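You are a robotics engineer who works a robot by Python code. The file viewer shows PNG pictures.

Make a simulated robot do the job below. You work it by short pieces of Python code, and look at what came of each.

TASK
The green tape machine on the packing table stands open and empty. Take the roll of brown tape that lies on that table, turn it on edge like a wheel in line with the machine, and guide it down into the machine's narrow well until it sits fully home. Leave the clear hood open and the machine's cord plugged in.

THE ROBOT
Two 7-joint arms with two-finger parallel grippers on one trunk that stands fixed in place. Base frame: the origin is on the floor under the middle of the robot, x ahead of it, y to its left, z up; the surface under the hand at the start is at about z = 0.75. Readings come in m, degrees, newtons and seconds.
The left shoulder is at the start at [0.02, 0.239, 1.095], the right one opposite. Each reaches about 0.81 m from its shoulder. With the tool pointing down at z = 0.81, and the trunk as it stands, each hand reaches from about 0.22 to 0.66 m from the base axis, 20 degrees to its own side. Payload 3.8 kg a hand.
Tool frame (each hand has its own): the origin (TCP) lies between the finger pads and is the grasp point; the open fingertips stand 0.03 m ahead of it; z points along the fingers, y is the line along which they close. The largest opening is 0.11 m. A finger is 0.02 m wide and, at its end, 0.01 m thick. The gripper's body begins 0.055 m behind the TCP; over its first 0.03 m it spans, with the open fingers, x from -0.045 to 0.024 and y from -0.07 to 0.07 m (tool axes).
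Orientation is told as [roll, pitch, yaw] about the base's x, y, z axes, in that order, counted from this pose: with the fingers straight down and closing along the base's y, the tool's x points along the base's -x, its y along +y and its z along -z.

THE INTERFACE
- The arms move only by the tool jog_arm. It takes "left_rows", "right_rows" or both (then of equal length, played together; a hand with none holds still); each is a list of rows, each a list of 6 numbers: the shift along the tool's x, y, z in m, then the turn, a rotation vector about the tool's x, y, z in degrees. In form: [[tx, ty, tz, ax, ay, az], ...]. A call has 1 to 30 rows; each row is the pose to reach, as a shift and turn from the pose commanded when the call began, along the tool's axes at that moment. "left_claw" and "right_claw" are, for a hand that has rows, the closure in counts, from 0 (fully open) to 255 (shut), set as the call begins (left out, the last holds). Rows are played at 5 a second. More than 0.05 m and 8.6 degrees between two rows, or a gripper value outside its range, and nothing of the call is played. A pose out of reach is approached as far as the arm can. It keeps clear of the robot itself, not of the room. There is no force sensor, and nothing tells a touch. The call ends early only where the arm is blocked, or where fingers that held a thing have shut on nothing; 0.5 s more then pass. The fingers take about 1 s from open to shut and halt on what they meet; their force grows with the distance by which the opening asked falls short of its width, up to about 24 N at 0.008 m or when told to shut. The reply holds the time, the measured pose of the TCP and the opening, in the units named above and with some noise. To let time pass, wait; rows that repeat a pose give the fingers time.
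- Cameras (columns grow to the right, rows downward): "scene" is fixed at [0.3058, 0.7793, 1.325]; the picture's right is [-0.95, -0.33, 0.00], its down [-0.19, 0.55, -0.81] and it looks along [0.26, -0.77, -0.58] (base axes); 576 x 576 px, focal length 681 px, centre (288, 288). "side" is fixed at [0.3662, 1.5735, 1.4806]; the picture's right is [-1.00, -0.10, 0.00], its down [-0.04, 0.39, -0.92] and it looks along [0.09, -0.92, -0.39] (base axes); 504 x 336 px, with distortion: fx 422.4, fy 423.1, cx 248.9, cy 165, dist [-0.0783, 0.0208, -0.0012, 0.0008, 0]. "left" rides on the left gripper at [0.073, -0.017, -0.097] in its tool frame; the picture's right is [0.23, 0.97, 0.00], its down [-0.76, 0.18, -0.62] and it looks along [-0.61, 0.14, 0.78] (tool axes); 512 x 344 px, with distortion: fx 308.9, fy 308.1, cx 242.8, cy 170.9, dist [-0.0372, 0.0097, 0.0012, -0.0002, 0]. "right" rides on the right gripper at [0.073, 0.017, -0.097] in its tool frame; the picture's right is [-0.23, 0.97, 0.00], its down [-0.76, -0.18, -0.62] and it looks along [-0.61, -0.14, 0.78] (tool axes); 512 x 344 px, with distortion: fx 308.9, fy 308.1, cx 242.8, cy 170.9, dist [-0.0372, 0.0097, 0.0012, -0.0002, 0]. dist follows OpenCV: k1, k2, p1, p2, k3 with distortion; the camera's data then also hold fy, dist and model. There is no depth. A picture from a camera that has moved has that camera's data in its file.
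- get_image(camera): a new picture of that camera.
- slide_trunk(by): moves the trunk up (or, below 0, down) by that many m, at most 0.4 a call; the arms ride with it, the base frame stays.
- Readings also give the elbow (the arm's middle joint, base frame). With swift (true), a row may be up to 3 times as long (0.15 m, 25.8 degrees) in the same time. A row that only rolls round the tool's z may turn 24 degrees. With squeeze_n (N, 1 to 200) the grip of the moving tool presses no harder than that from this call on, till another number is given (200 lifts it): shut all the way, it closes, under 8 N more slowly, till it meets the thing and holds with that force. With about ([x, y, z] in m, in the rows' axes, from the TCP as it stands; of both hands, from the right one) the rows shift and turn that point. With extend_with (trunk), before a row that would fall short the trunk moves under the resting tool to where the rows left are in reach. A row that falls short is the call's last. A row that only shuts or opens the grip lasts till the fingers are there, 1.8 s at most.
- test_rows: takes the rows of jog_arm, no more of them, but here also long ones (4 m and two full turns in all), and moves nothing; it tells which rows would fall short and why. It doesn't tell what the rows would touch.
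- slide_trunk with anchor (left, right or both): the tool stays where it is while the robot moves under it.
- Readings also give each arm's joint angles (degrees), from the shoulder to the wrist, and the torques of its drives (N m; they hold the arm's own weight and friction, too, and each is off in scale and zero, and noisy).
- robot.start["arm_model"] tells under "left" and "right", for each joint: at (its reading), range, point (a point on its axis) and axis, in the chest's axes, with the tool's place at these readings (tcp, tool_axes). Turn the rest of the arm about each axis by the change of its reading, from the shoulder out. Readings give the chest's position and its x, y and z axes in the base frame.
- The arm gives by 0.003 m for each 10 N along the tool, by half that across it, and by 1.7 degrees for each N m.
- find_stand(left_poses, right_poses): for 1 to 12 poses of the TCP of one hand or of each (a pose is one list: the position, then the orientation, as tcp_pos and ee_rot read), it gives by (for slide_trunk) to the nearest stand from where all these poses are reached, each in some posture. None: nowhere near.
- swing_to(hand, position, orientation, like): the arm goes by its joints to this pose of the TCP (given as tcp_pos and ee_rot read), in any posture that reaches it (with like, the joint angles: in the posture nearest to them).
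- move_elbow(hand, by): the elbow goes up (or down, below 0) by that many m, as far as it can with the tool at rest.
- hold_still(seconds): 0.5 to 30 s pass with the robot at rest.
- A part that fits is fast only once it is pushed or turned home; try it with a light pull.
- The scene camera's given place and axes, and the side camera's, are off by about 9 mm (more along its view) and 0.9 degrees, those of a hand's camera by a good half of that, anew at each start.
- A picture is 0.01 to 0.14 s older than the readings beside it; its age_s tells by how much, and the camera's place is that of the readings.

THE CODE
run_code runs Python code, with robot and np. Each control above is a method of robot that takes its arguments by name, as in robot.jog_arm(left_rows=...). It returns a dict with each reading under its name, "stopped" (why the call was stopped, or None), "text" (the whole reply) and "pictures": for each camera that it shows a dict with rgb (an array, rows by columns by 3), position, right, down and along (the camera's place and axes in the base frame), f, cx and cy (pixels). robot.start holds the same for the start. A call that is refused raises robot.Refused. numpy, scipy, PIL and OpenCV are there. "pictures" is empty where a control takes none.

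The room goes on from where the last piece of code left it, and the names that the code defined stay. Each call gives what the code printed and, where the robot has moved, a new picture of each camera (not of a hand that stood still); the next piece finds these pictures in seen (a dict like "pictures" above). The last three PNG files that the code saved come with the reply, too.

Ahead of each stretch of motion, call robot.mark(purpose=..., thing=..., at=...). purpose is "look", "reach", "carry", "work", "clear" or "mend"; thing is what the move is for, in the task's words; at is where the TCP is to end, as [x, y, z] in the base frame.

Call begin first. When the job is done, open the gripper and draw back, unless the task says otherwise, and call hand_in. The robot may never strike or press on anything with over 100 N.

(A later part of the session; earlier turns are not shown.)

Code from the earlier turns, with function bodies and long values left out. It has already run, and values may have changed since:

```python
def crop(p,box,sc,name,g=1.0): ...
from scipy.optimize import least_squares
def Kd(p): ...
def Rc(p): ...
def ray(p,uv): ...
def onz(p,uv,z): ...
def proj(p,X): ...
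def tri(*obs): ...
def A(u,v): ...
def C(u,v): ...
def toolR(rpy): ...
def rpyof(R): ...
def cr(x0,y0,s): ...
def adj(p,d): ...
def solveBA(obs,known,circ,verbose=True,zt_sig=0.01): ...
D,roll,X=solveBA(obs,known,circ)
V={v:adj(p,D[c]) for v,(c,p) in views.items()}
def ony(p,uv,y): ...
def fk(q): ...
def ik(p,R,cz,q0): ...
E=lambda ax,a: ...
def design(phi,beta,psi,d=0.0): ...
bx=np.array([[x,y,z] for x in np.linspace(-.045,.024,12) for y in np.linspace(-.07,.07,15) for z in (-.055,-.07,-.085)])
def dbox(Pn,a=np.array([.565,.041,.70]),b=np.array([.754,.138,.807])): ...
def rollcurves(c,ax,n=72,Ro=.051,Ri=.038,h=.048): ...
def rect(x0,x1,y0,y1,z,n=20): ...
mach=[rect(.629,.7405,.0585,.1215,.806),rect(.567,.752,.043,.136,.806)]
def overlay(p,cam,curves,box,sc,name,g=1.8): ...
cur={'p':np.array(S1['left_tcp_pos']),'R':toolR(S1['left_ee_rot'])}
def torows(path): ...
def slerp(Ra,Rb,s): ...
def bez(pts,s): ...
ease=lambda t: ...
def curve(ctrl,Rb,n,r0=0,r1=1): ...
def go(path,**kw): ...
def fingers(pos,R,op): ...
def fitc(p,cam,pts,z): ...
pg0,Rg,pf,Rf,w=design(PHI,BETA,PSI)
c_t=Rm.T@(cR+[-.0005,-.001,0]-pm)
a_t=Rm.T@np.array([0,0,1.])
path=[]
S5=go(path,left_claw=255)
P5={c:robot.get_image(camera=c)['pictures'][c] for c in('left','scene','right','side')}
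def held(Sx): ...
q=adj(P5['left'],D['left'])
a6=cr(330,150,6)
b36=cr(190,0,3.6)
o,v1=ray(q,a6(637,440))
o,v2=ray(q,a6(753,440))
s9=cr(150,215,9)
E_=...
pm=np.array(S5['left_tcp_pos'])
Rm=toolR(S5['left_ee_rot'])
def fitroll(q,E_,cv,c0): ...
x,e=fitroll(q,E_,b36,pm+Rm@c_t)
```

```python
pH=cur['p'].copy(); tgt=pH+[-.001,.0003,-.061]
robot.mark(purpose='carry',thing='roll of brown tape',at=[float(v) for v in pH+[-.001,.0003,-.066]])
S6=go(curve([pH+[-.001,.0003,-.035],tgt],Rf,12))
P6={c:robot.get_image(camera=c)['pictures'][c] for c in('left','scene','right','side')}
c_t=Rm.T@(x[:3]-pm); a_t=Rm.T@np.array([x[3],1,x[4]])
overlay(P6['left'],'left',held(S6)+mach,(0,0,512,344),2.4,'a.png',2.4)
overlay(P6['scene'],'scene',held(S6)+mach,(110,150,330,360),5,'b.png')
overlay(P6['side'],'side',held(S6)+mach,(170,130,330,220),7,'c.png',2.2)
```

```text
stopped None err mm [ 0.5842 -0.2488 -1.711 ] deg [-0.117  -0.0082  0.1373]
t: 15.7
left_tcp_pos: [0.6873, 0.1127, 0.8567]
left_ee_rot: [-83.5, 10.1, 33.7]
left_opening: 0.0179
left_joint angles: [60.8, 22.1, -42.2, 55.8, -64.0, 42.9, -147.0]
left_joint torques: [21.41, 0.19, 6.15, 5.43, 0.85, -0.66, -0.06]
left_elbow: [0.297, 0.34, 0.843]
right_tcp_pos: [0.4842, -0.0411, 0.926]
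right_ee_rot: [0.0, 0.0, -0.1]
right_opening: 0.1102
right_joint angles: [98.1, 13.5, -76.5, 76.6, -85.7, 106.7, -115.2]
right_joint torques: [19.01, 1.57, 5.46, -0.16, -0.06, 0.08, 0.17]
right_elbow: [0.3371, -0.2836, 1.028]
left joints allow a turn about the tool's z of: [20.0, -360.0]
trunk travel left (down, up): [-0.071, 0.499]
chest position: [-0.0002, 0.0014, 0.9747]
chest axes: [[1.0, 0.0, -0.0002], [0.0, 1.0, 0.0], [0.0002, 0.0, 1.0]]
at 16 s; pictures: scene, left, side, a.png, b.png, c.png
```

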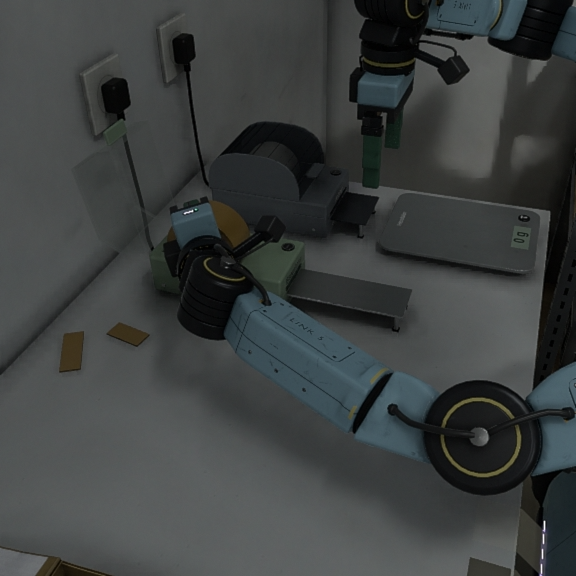

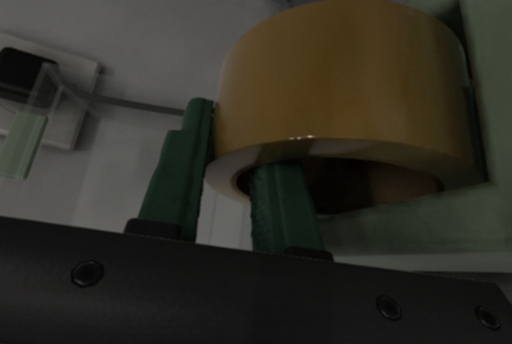

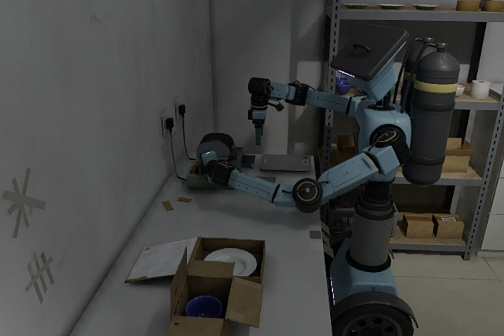

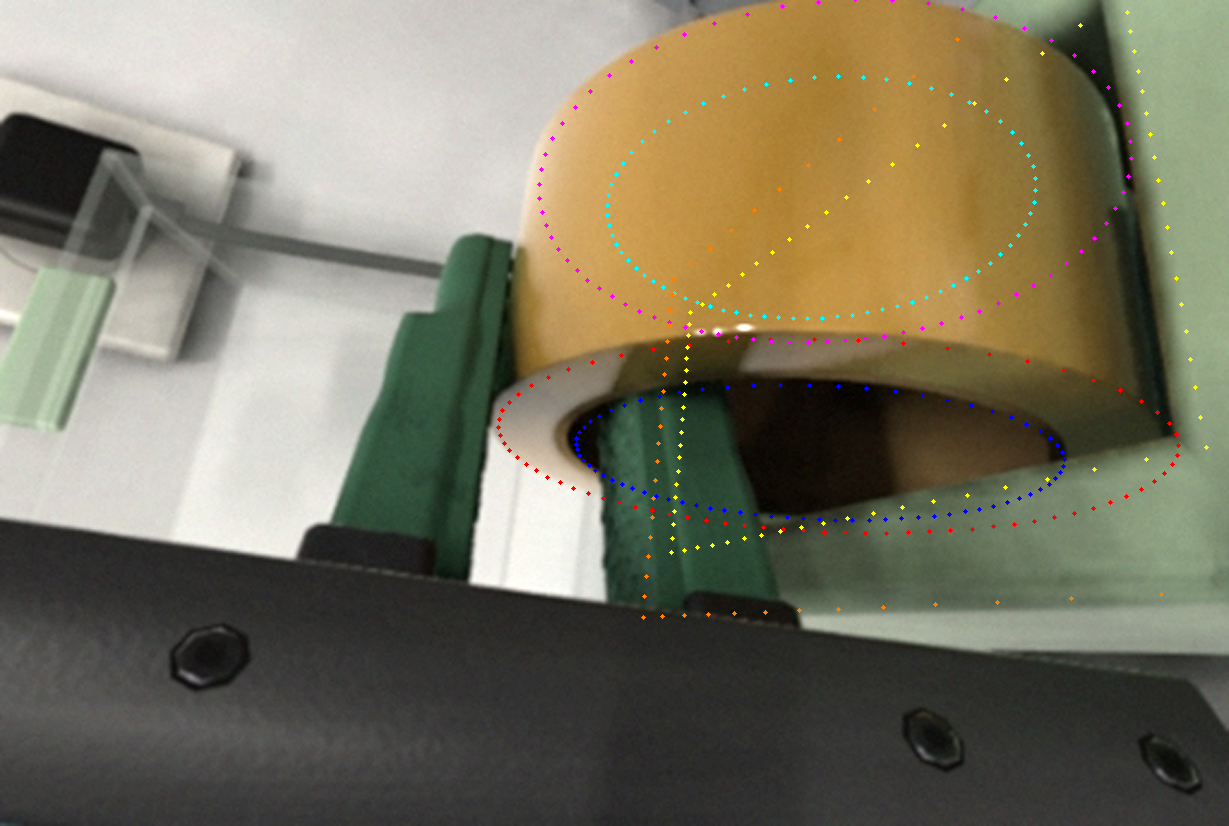

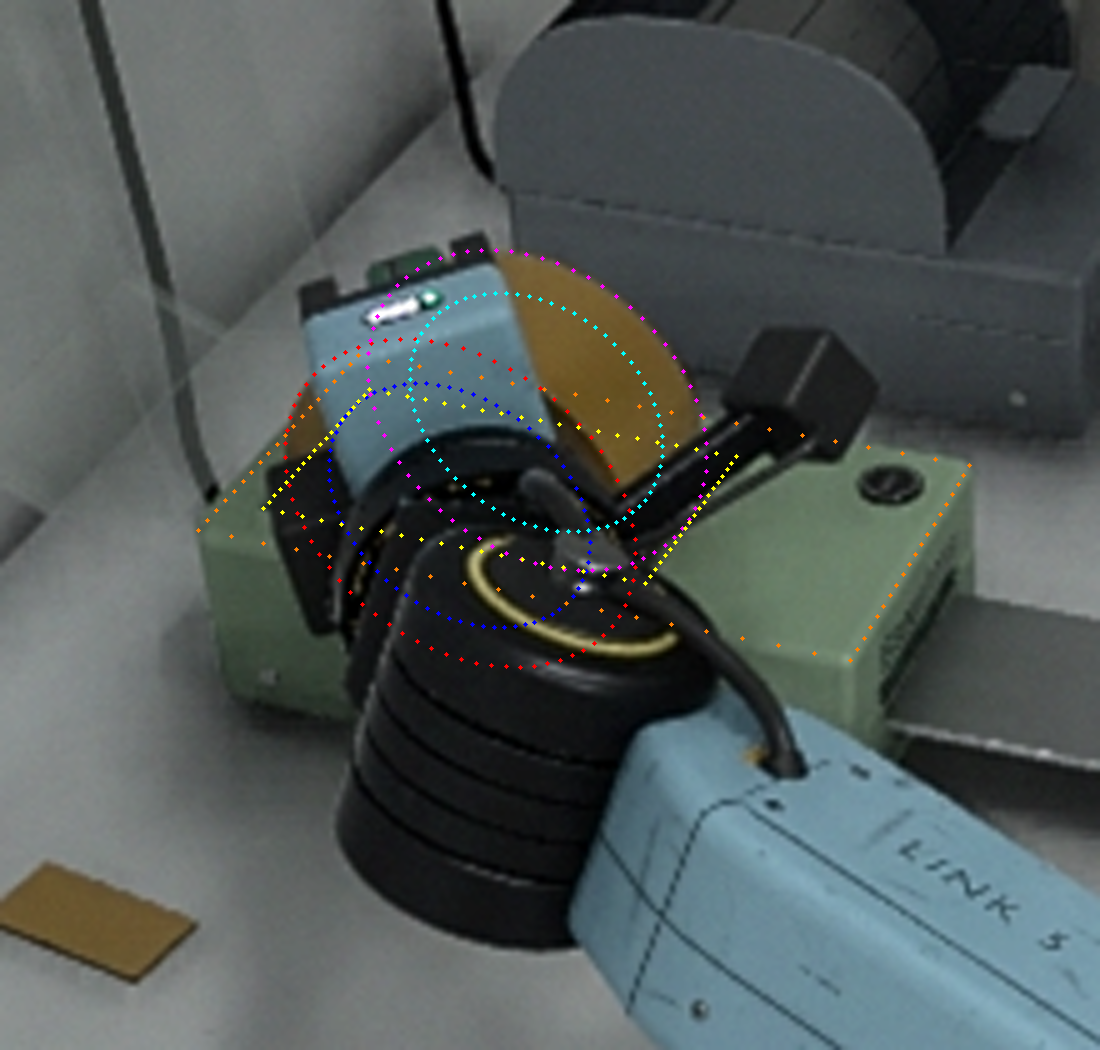

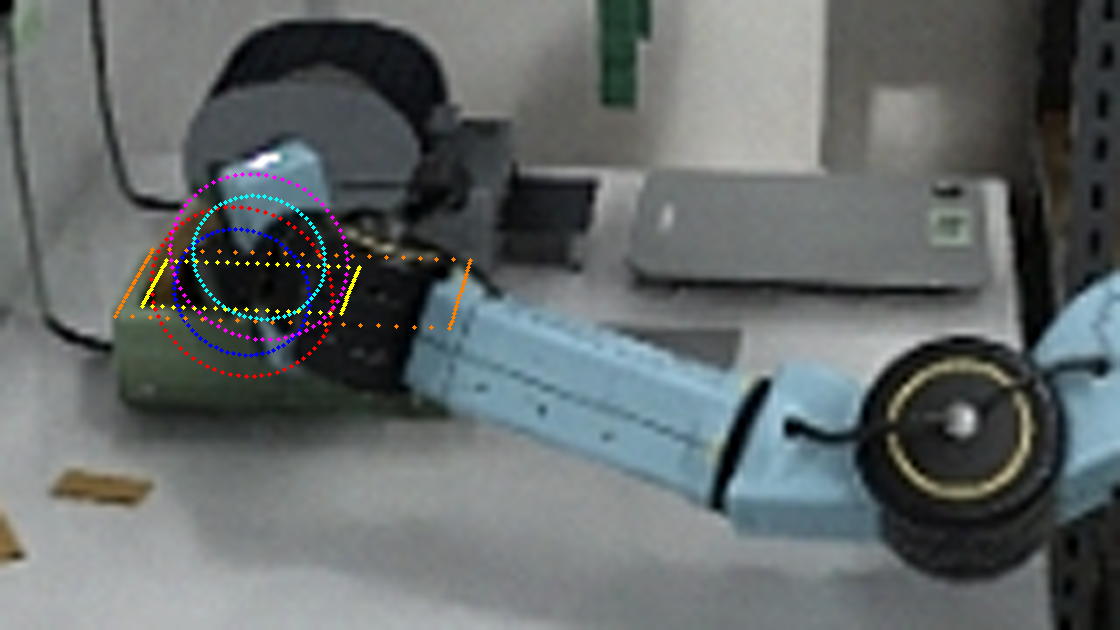

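```python
tgt=cur['p']+[.0008,0,-.0045]
robot.mark(purpose='carry',thing='roll of brown tape',at=[float(v) for v in tgt])
S7=go(curve([tgt],Rf,3))
P7={c:robot.get_image(camera=c)['pictures'][c] for c in('left','scene')}
def jac(qd):
    J=[];p0=fk(qd)[0]
    for i in range(7):
        d=np.array(qd,float);d[i]+=.01;J.append((fk(d)[0]-p0)/np.radians(.01))
    return np.array(J)
J=jac(S7['left_joint angles']);print('torque per N up',-J[:,2])
print(np.array(S7['left_joint torques'])-S6['left_joint torques'])
crop(P6['left'],(180,0,512,300),3.4,'a.png',2.6);crop(P7['left'],(180,0,512,300),3.4,'b.png',2.6)
```

```text
stopped None err mm [ 1.3842 -0.1488  3.289 ] deg [-0.0883 -0.2292  0.1544]
t: 16.6
left_tcp_pos: [0.6889, 0.1128, 0.8572]
left_ee_rot: [-83.6, 9.9, 33.7]
left_opening: 0.0179
left_joint angles: [60.8, 22.0, -42.0, 55.6, -64.0, 42.9, -147.5]
left_joint torques: [17.64, -0.03, 3.01, 4.84, 0.22, 0.27, 0.1]
left_elbow: [0.296, 0.3385, 0.843]
right_tcp_pos: [0.484, -0.0409, 0.9261]
right_ee_rot: [0.0, 0.0, -0.1]
right_opening: 0.1102
right_joint angles: [98.1, 13.5, -76.5, 76.7, -85.7, 106.7, -115.2]
right_joint torques: [18.98, 1.61, 5.11, 0.31, -0.07, 0.11, 0.17]
right_elbow: [0.3371, -0.2836, 1.028]
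left joints allow a turn about the tool's z of: [20.0, -360.0]
trunk travel left (down, up): [-0.071, 0.499]
chest position: [-0.0005, 0.0015, 0.9748]
chest axes: [[1.0, 0.0, 0.0001], [0.0, 1.0, -0.0001], [-0.0001, 0.0001, 1.0]]
torque per N up [-0.6685  0.0618 -0.3529 -0.2881 -0.1187  0.0723  0.    ]
[-3.77 -0.22 -3.14 -0.59 -0.63  0.93  0.16]
at 17 s; pictures: scene, side, a.png, b.png
```

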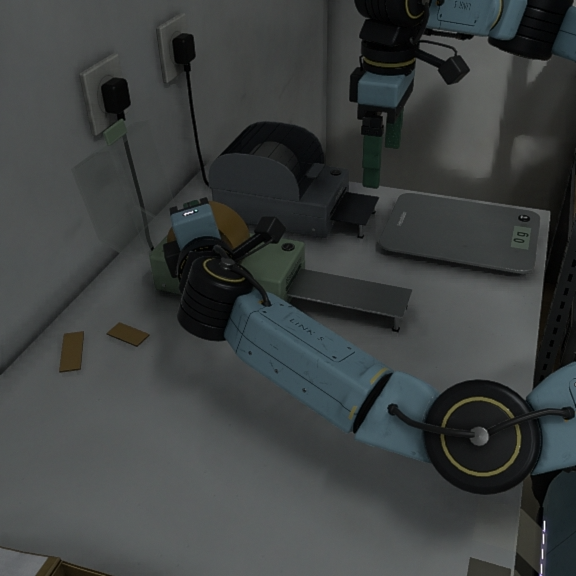

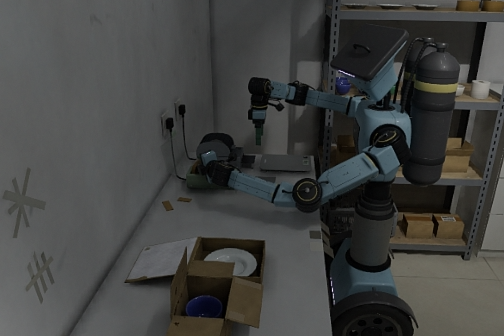

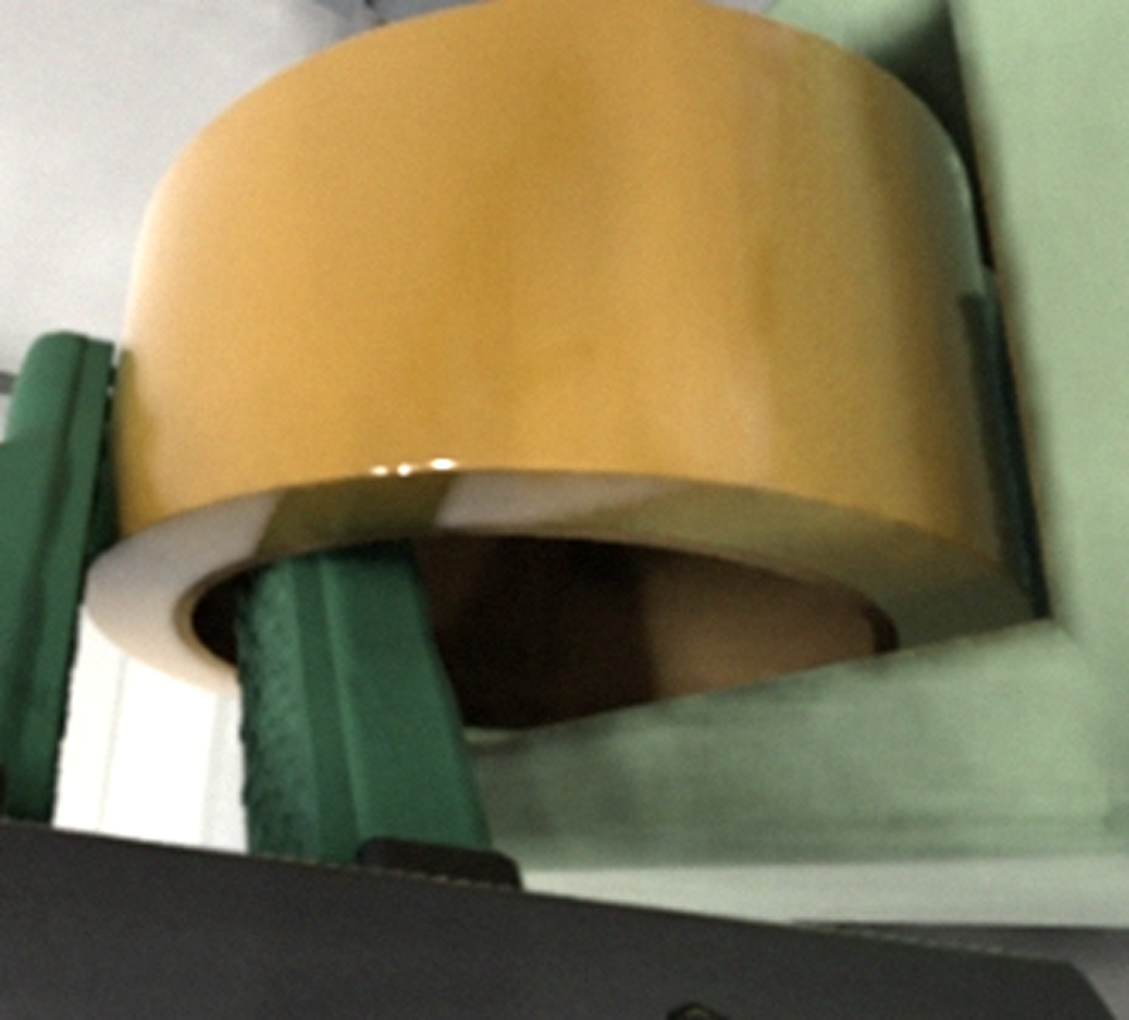

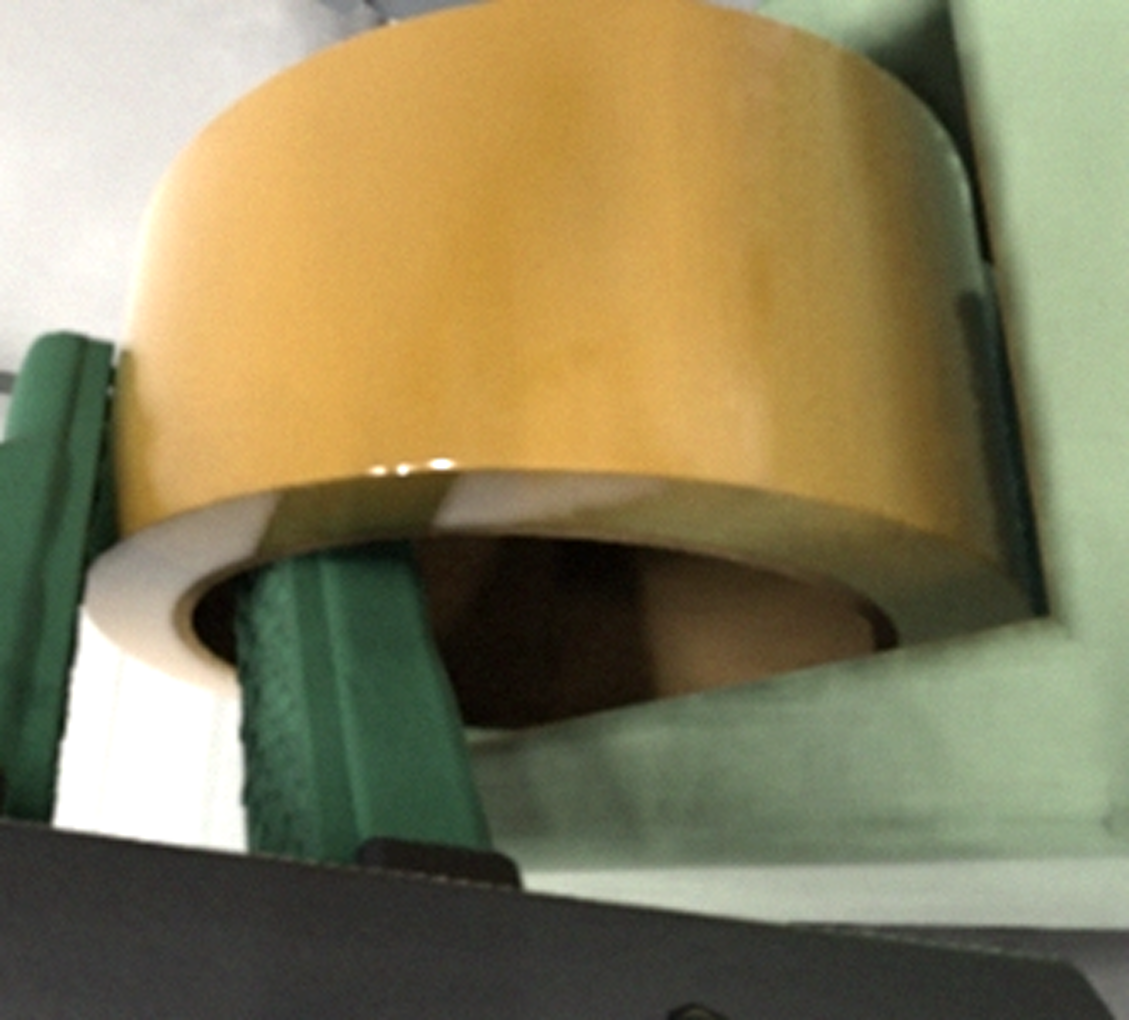

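```python
qd=np.array(S7['left_joint angles']);dt=np.array(S7['left_joint torques'])-S6['left_joint torques']
pm=np.array(S7['left_tcp_pos']);Rm=toolR(S7['left_ee_rot'])
def jacp(qd,pt):
    f=lambda d:(lambda a:a[0]+a[1]@pt)(fk(d))
    return np.array([(f(qd+.01*np.eye(7)[i])-f(qd))/np.radians(.01) for i in range(7)])
sig=np.array([.8,.8,.45,.45,.12,.12,.08])
for nme,w_ in {'front roller':[.658,.088,.767],'both':[.686,.088,.767],'rear roller':[.713,.088,.767],'finger on deck':[.675,.13,.806],'body':[.635,.14,.80]}.items():
    Jp=-jacp(qd,Rm.T@(np.array(w_)-pm));F,res,_,_=np.linalg.lstsq(Jp/sig[:,None],dt/sig,rcond=None);print(nme,F,res)
q=adj(P7['left'],D['left']);b34=cr(180,0,3.4)
for z in (.806,.808,.81): print(z,onz(q,b34(1048,617),z),onz(q,b34(950,5),z),onz(q,b34(530,727),z))
x7,e=fitroll(q,E_,b36,pm+Rm@c_t);print('roll',x7[:3],np.degrees(x7[3:]),e)
print('body clearance',dbox(pm+bx@Rm.T))
```

```text
front roller [2.7854 1.3108 5.7738] [5.5559]
both [2.0797 1.2896 5.9538] [3.8622]
rear roller [1.3337 1.3596 6.0228] [4.998]
finger on deck [2.8781 1.0614 6.6157] [6.1677]
body [4.3776 0.7904 6.6096] [7.9842]
0.806 [0.6315 0.1196 0.806 ] [0.6313 0.0593 0.806 ] [0.6908 0.1192 0.806 ]
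0.808 [0.6304 0.1204 0.808 ] [0.6302 0.0615 0.808 ] [0.6883 0.12   0.808 ]
0.81 [0.6294 0.1211 0.81  ] [0.6291 0.0637 0.81  ] [0.6858 0.1207 0.81  ]
roll [0.6867 0.0884 0.8128] [ 0.3802 -0.055 ] 0.6560595808760954
body clearance 0.007594809037738209
at 17 s; pictures: none, as the robot has not moved
```

```python
rel=cur['p']+[.0005,0,.0035]; out=np.array([.58,.21,.99])
robot.mark(purpose='clear',thing='roll of brown tape',at=[float(v) for v in out])
S8=go([(rel,Rf)],left_claw=176)
path=curve([rel+[-.008,.06,0],rel+[-.012,.10,0],rel+[-.03,.10,.09],out],Rf,14)
qq=np.array(S8['left_joint angles'])
for p_,R_ in path:
    qq,e=ik(p_,R_,.9747,qq);print((p_-rel).round(3),qq.round(),(fk(qq)[2][3]+[0,0,.9747]).round(3))
print(robot.test_rows(left_rows=torows(path))['text'])
p=robot.get_image(camera='left')['pictures']['left']
crop(p,(100,0,512,300),2.8,'a.png',2.6)
```

```text
stopped None err mm [ 0.7842 -0.3488 -0.211 ] deg [-0.0063 -0.1747  0.1371]
t: 17.3
left_tcp_pos: [0.6888, 0.1126, 0.8572]
left_ee_rot: [-83.5, 9.9, 33.7]
left_opening: 0.0342
left_joint angles: [60.7, 22.0, -42.1, 55.7, -64.1, 42.9, -147.4]
left_joint torques: [20.55, 0.8, 5.25, 5.16, 0.6, -0.48, -0.11]
left_elbow: [0.3011, 0.3428, 0.8454]
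right_tcp_pos: [0.4841, -0.0411, 0.926]
right_ee_rot: [0.0, 0.0, -0.1]
right_opening: 0.1102
right_joint angles: [98.1, 13.5, -76.5, 76.6, -85.7, 106.7, -115.2]
right_joint torques: [19.08, 1.46, 5.11, 0.26, -0.11, 0.12, 0.1]
right_elbow: [0.3371, -0.2836, 1.028]
left joints allow a turn about the tool's z of: [20.0, -360.0]
trunk travel left (down, up): [-0.071, 0.499]
chest position: [-0.0004, 0.0014, 0.9747]
chest axes: [[1.0, 0.0, 0.0], [0.0, 1.0, 0.0], [0.0, 0.0, 1.0]]
[-0.     0.003  0.   ] [  61.   23.  -42.   56.  -64.   43. -147.] [0.297 0.344 0.845]
[-0.002  0.013  0.   ] [  60.   24.  -41.   56.  -63.   44. -148.] [0.295 0.349 0.845]
[-0.004  0.027  0.001] [  60.   25.  -41.   56.  -63.   45. -148.] [0.292 0.357 0.844]
[-0.006  0.042  0.002] [  60.   26.  -40.   57.  -62.   47. -148.] [0.288 0.365 0.845]
[-0.009  0.058  0.007] [  60.   28.  -39.   58.  -61.   48. -148.] [0.284 0.375 0.847]
[-0.014  0.072  0.016] [  60.   30.  -39.   59.  -61.   49. -147.] [0.28  0.385 0.85 ]
[-0.021  0.084  0.031] [  60.   33.  -39.   62.  -61.   49. -145.] [0.275 0.397 0.854]
[-0.03   0.091  0.05 ] [  60.   35.  -39.   66.  -61.   49. -141.] [0.269 0.411 0.86 ]
[-0.043  0.096  0.071] [  61.   38.  -39.   71.  -62.   48. -137.] [0.262 0.425 0.866]
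[-0.059  0.098  0.092] [  61.   42.  -40.   76.  -62.   47. -132.] [0.254 0.439 0.873]
[-0.076  0.098  0.109] [  62.   45.  -40.   82.  -63.   46. -127.] [0.245 0.452 0.879]
[-0.092  0.098  0.122] [  62.   47.  -40.   86.  -64.   45. -123.] [0.236 0.463 0.885]
[-0.104  0.097  0.13 ] [  62.   49.  -40.   89.  -64.   44. -121.] [0.229 0.47  0.888]
[-0.108  0.097  0.133] [  62.   50.  -40.   91.  -64.   43. -120.] [0.226 0.473 0.889]
every row is in reach
at 17 s; pictures: scene, left, side, a.png
```

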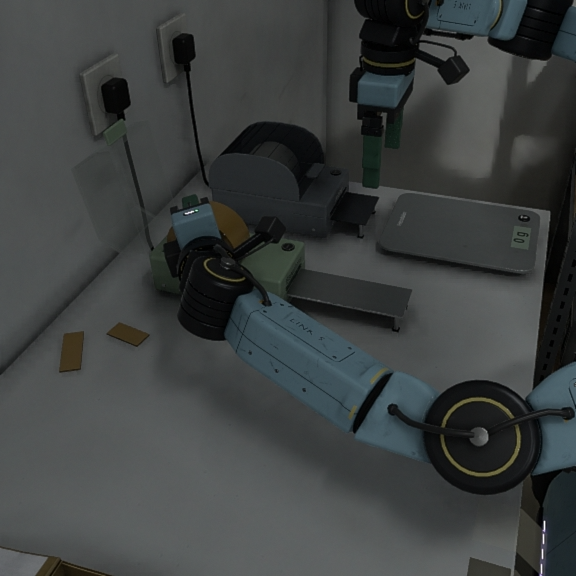

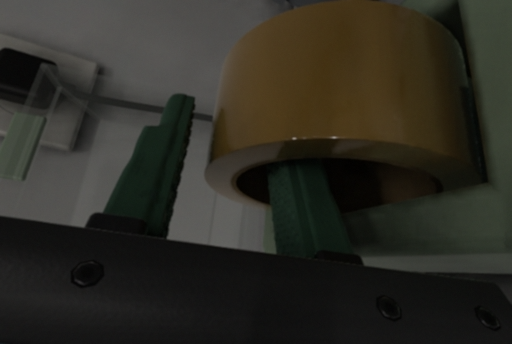

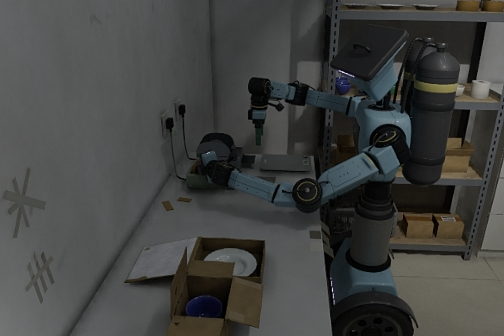

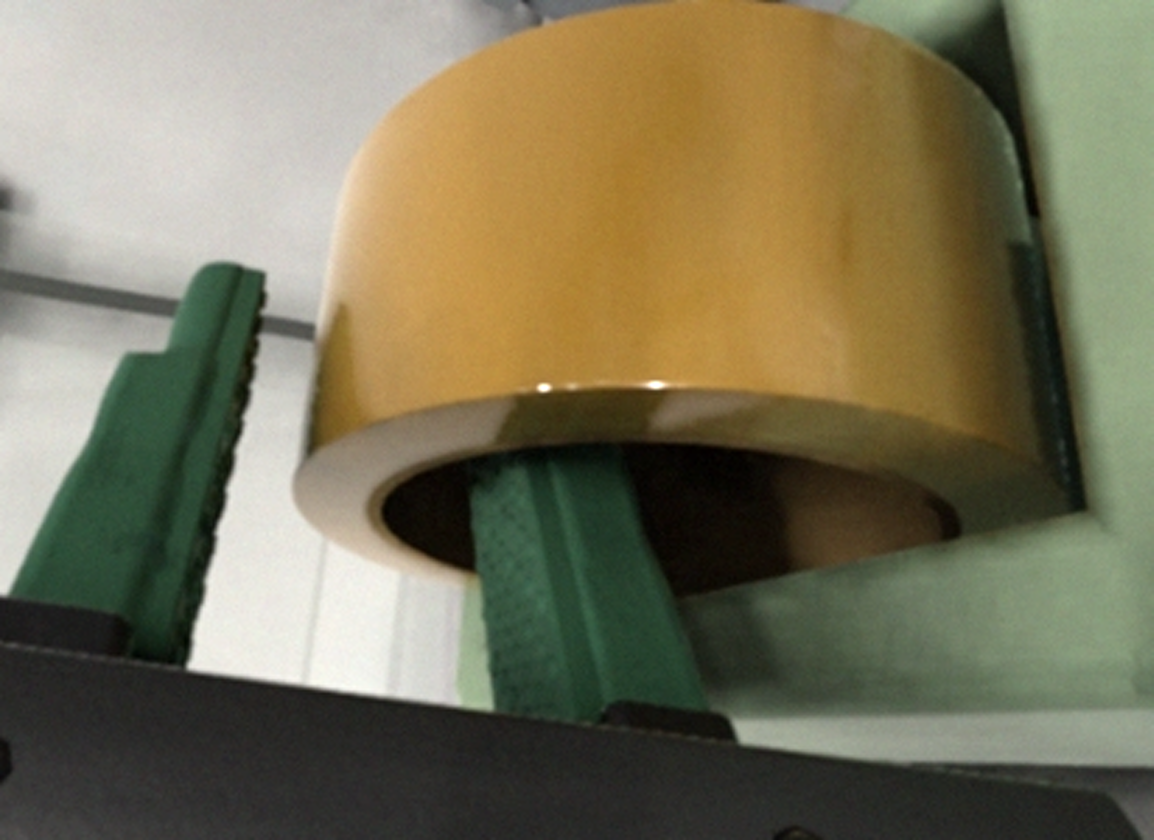

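```python
robot.mark(purpose='clear',thing='roll of brown tape',at=[float(v) for v in out])
S9=go(path[:7])
if not S9['stopped']:
    S9=go(curve([cur['p']+[-.015,.012,.04],out],Rf,7),left_claw=0)
P9={c:robot.get_image(camera=c)['pictures'][c] for c in('left','scene','side')}
home=rollcurves([.686,.089,.812],[0,1,0])
overlay(P9['scene'],'scene',home+mach,(60,60,330,330),4,'a.png')
overlay(P9['side'],'side',home+mach,(155,100,265,200),9,'b.png',2.2)
crop(P9['scene'],(135,180,315,325),6,'c.png',2.0)
```

```text
stopped None err mm [-1.7648 -1.4145 -0.8978] deg [-0.0063 -0.1747  0.1371]
t: 19.2
left_tcp_pos: [0.6655, 0.1951, 0.8873]
left_ee_rot: [-83.5, 9.9, 33.7]
left_opening: 0.0342
left_joint angles: [59.3, 32.9, -38.6, 63.1, -61.3, 48.7, -144.3]
left_joint torques: [19.08, 2.31, 5.91, 4.81, 0.67, -0.59, -0.1]
left_elbow: [0.2757, 0.3979, 0.8523]
right_tcp_pos: [0.4841, -0.0411, 0.926]
right_ee_rot: [0.0, 0.0, -0.1]
right_opening: 0.1102
right_joint angles: [98.1, 13.5, -76.5, 76.6, -85.7, 106.7, -115.2]
right_joint torques: [19.23, 1.43, 5.21, 0.14, -0.11, 0.16, 0.18]
right_elbow: [0.3371, -0.2836, 1.028]
left joints allow a turn about the tool's z of: [30.0, -360.0]
trunk travel left (down, up): [-0.071, 0.499]
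chest position: [-0.0003, 0.0014, 0.9747]
chest axes: [[1.0, 0.0, -0.0001], [0.0, 1.0, 0.0], [0.0001, 0.0, 1.0]]
stopped None err mm [ 0.  -0.7 -0.6] deg [-0.1725  0.075   0.2374]
t: 20.9
left_tcp_pos: [0.58, 0.2093, 0.9894]
left_ee_rot: [-83.5, 10.2, 33.8]
left_opening: 0.1099
left_joint angles: [61.9, 50.3, -41.1, 90.8, -63.9, 42.5, -120.0]
left_joint torques: [16.62, 2.46, 7.26, 2.75, 0.44, -0.84, -0.15]
left_elbow: [0.2265, 0.4771, 0.8924]
right_tcp_pos: [0.484, -0.041, 0.926]
right_ee_rot: [0.0, 0.0, -0.1]
right_opening: 0.1102
right_joint angles: [98.0, 13.6, -76.5, 76.7, -85.7, 106.7, -115.2]
right_joint torques: [19.05, 0.83, 5.02, 0.2, -0.08, 0.02, 0.1]
right_elbow: [0.3371, -0.2836, 1.028]
left joints allow a turn about the tool's z of: [50.0, -360.0]
trunk travel left (down, up): [-0.071, 0.499]
chest position: [-0.0, 0.0006, 0.9747]
chest axes: [[1.0, 0.0, 0.0001], [0.0, 1.0, 0.0], [-0.0001, 0.0, 1.0]]
at 21 s; pictures: scene, left, side, a.png, b.png, c.png
```

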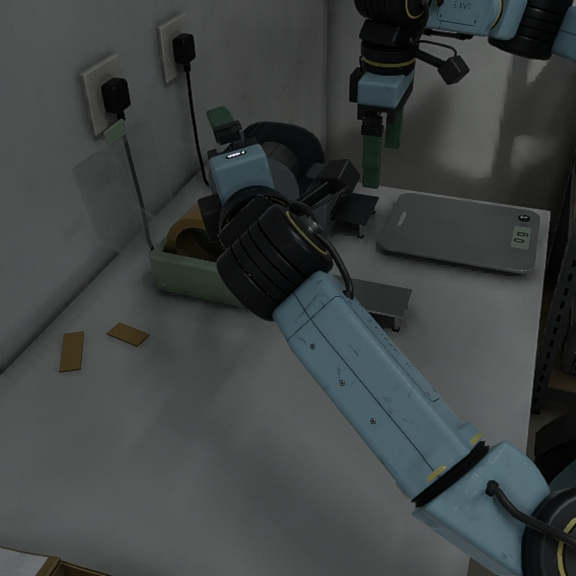

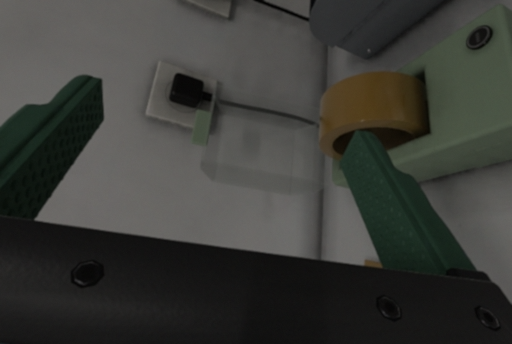

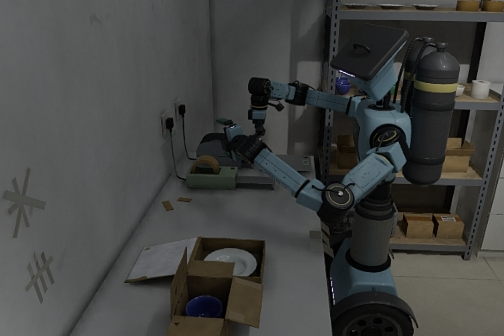

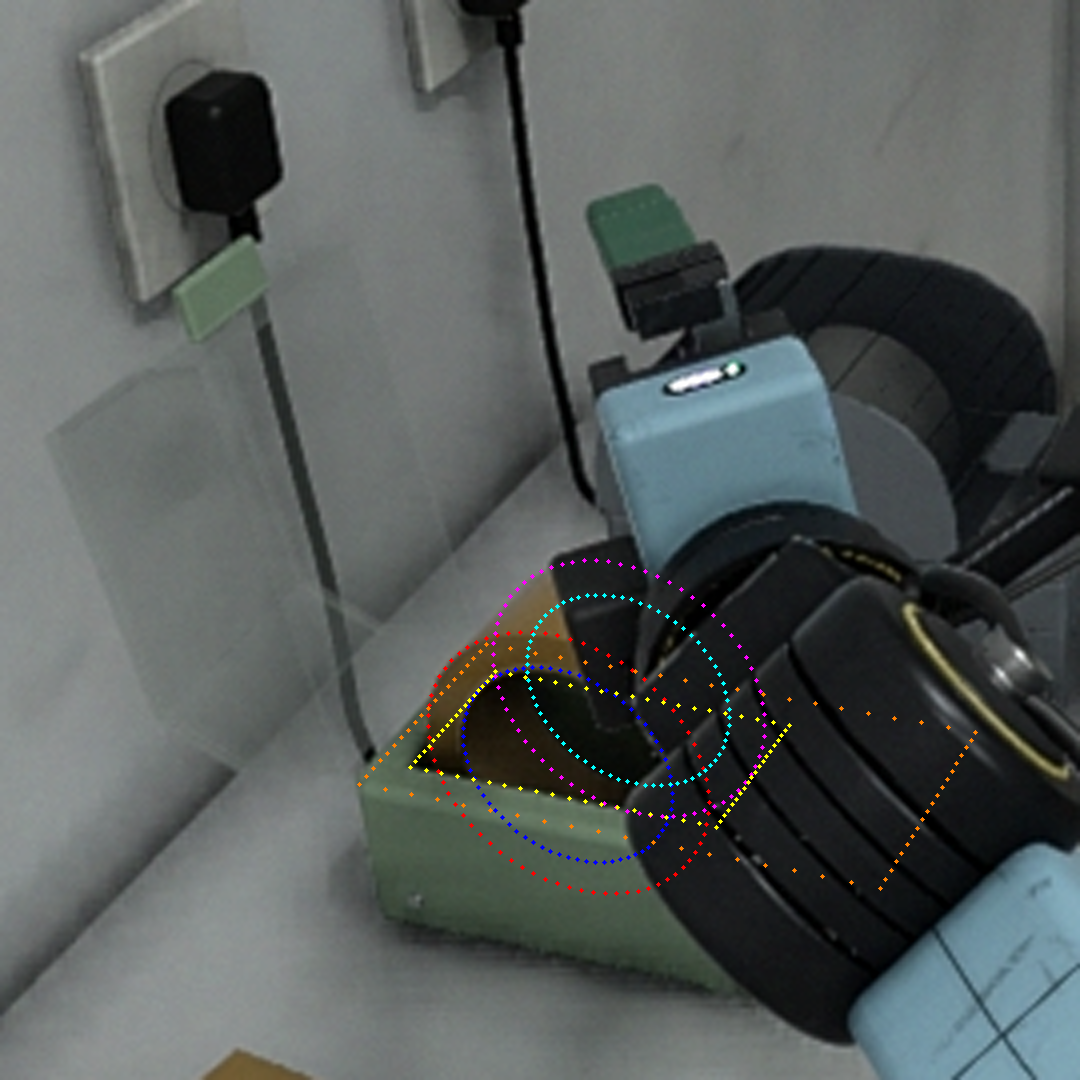

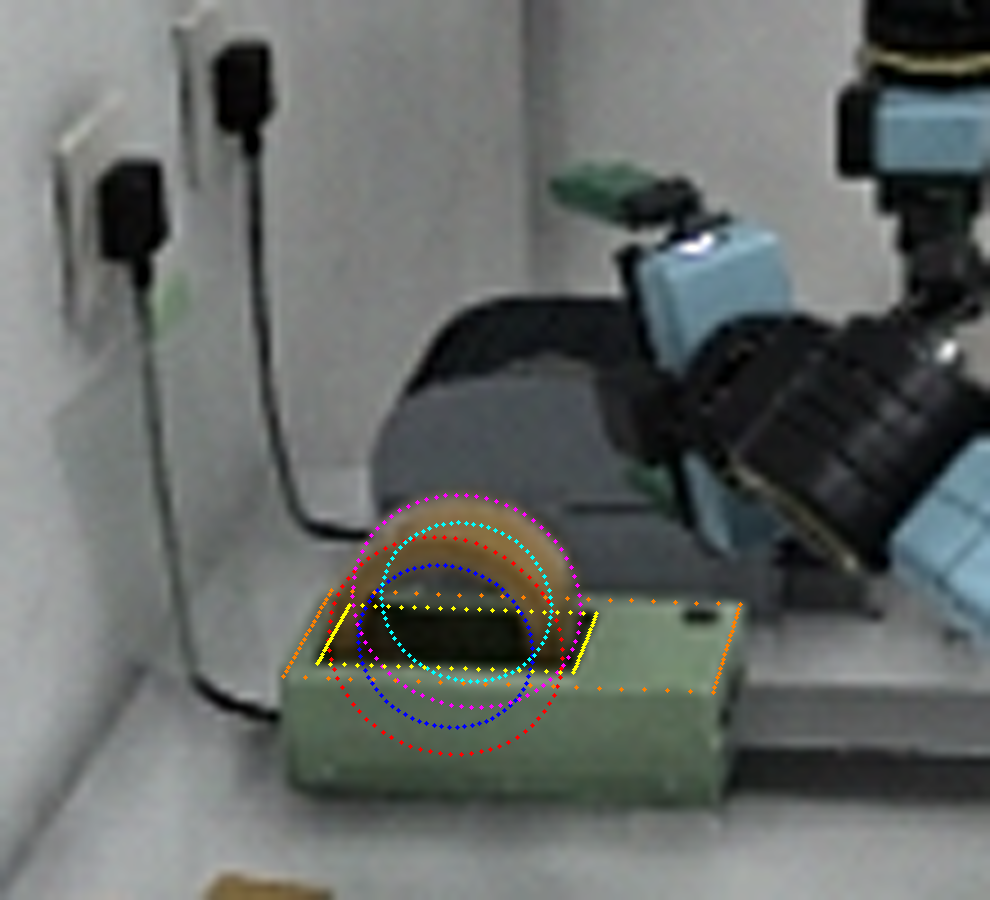

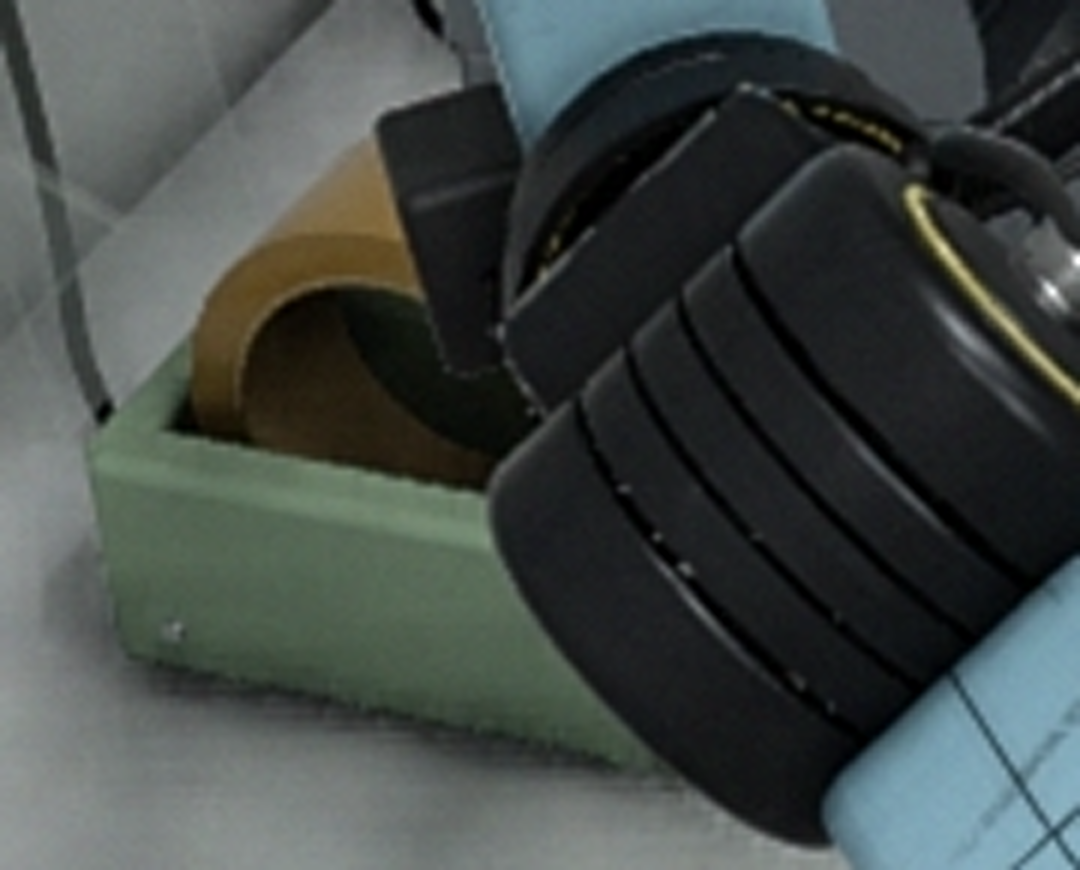

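Request:
hand_in()

```text
Handed in.
```

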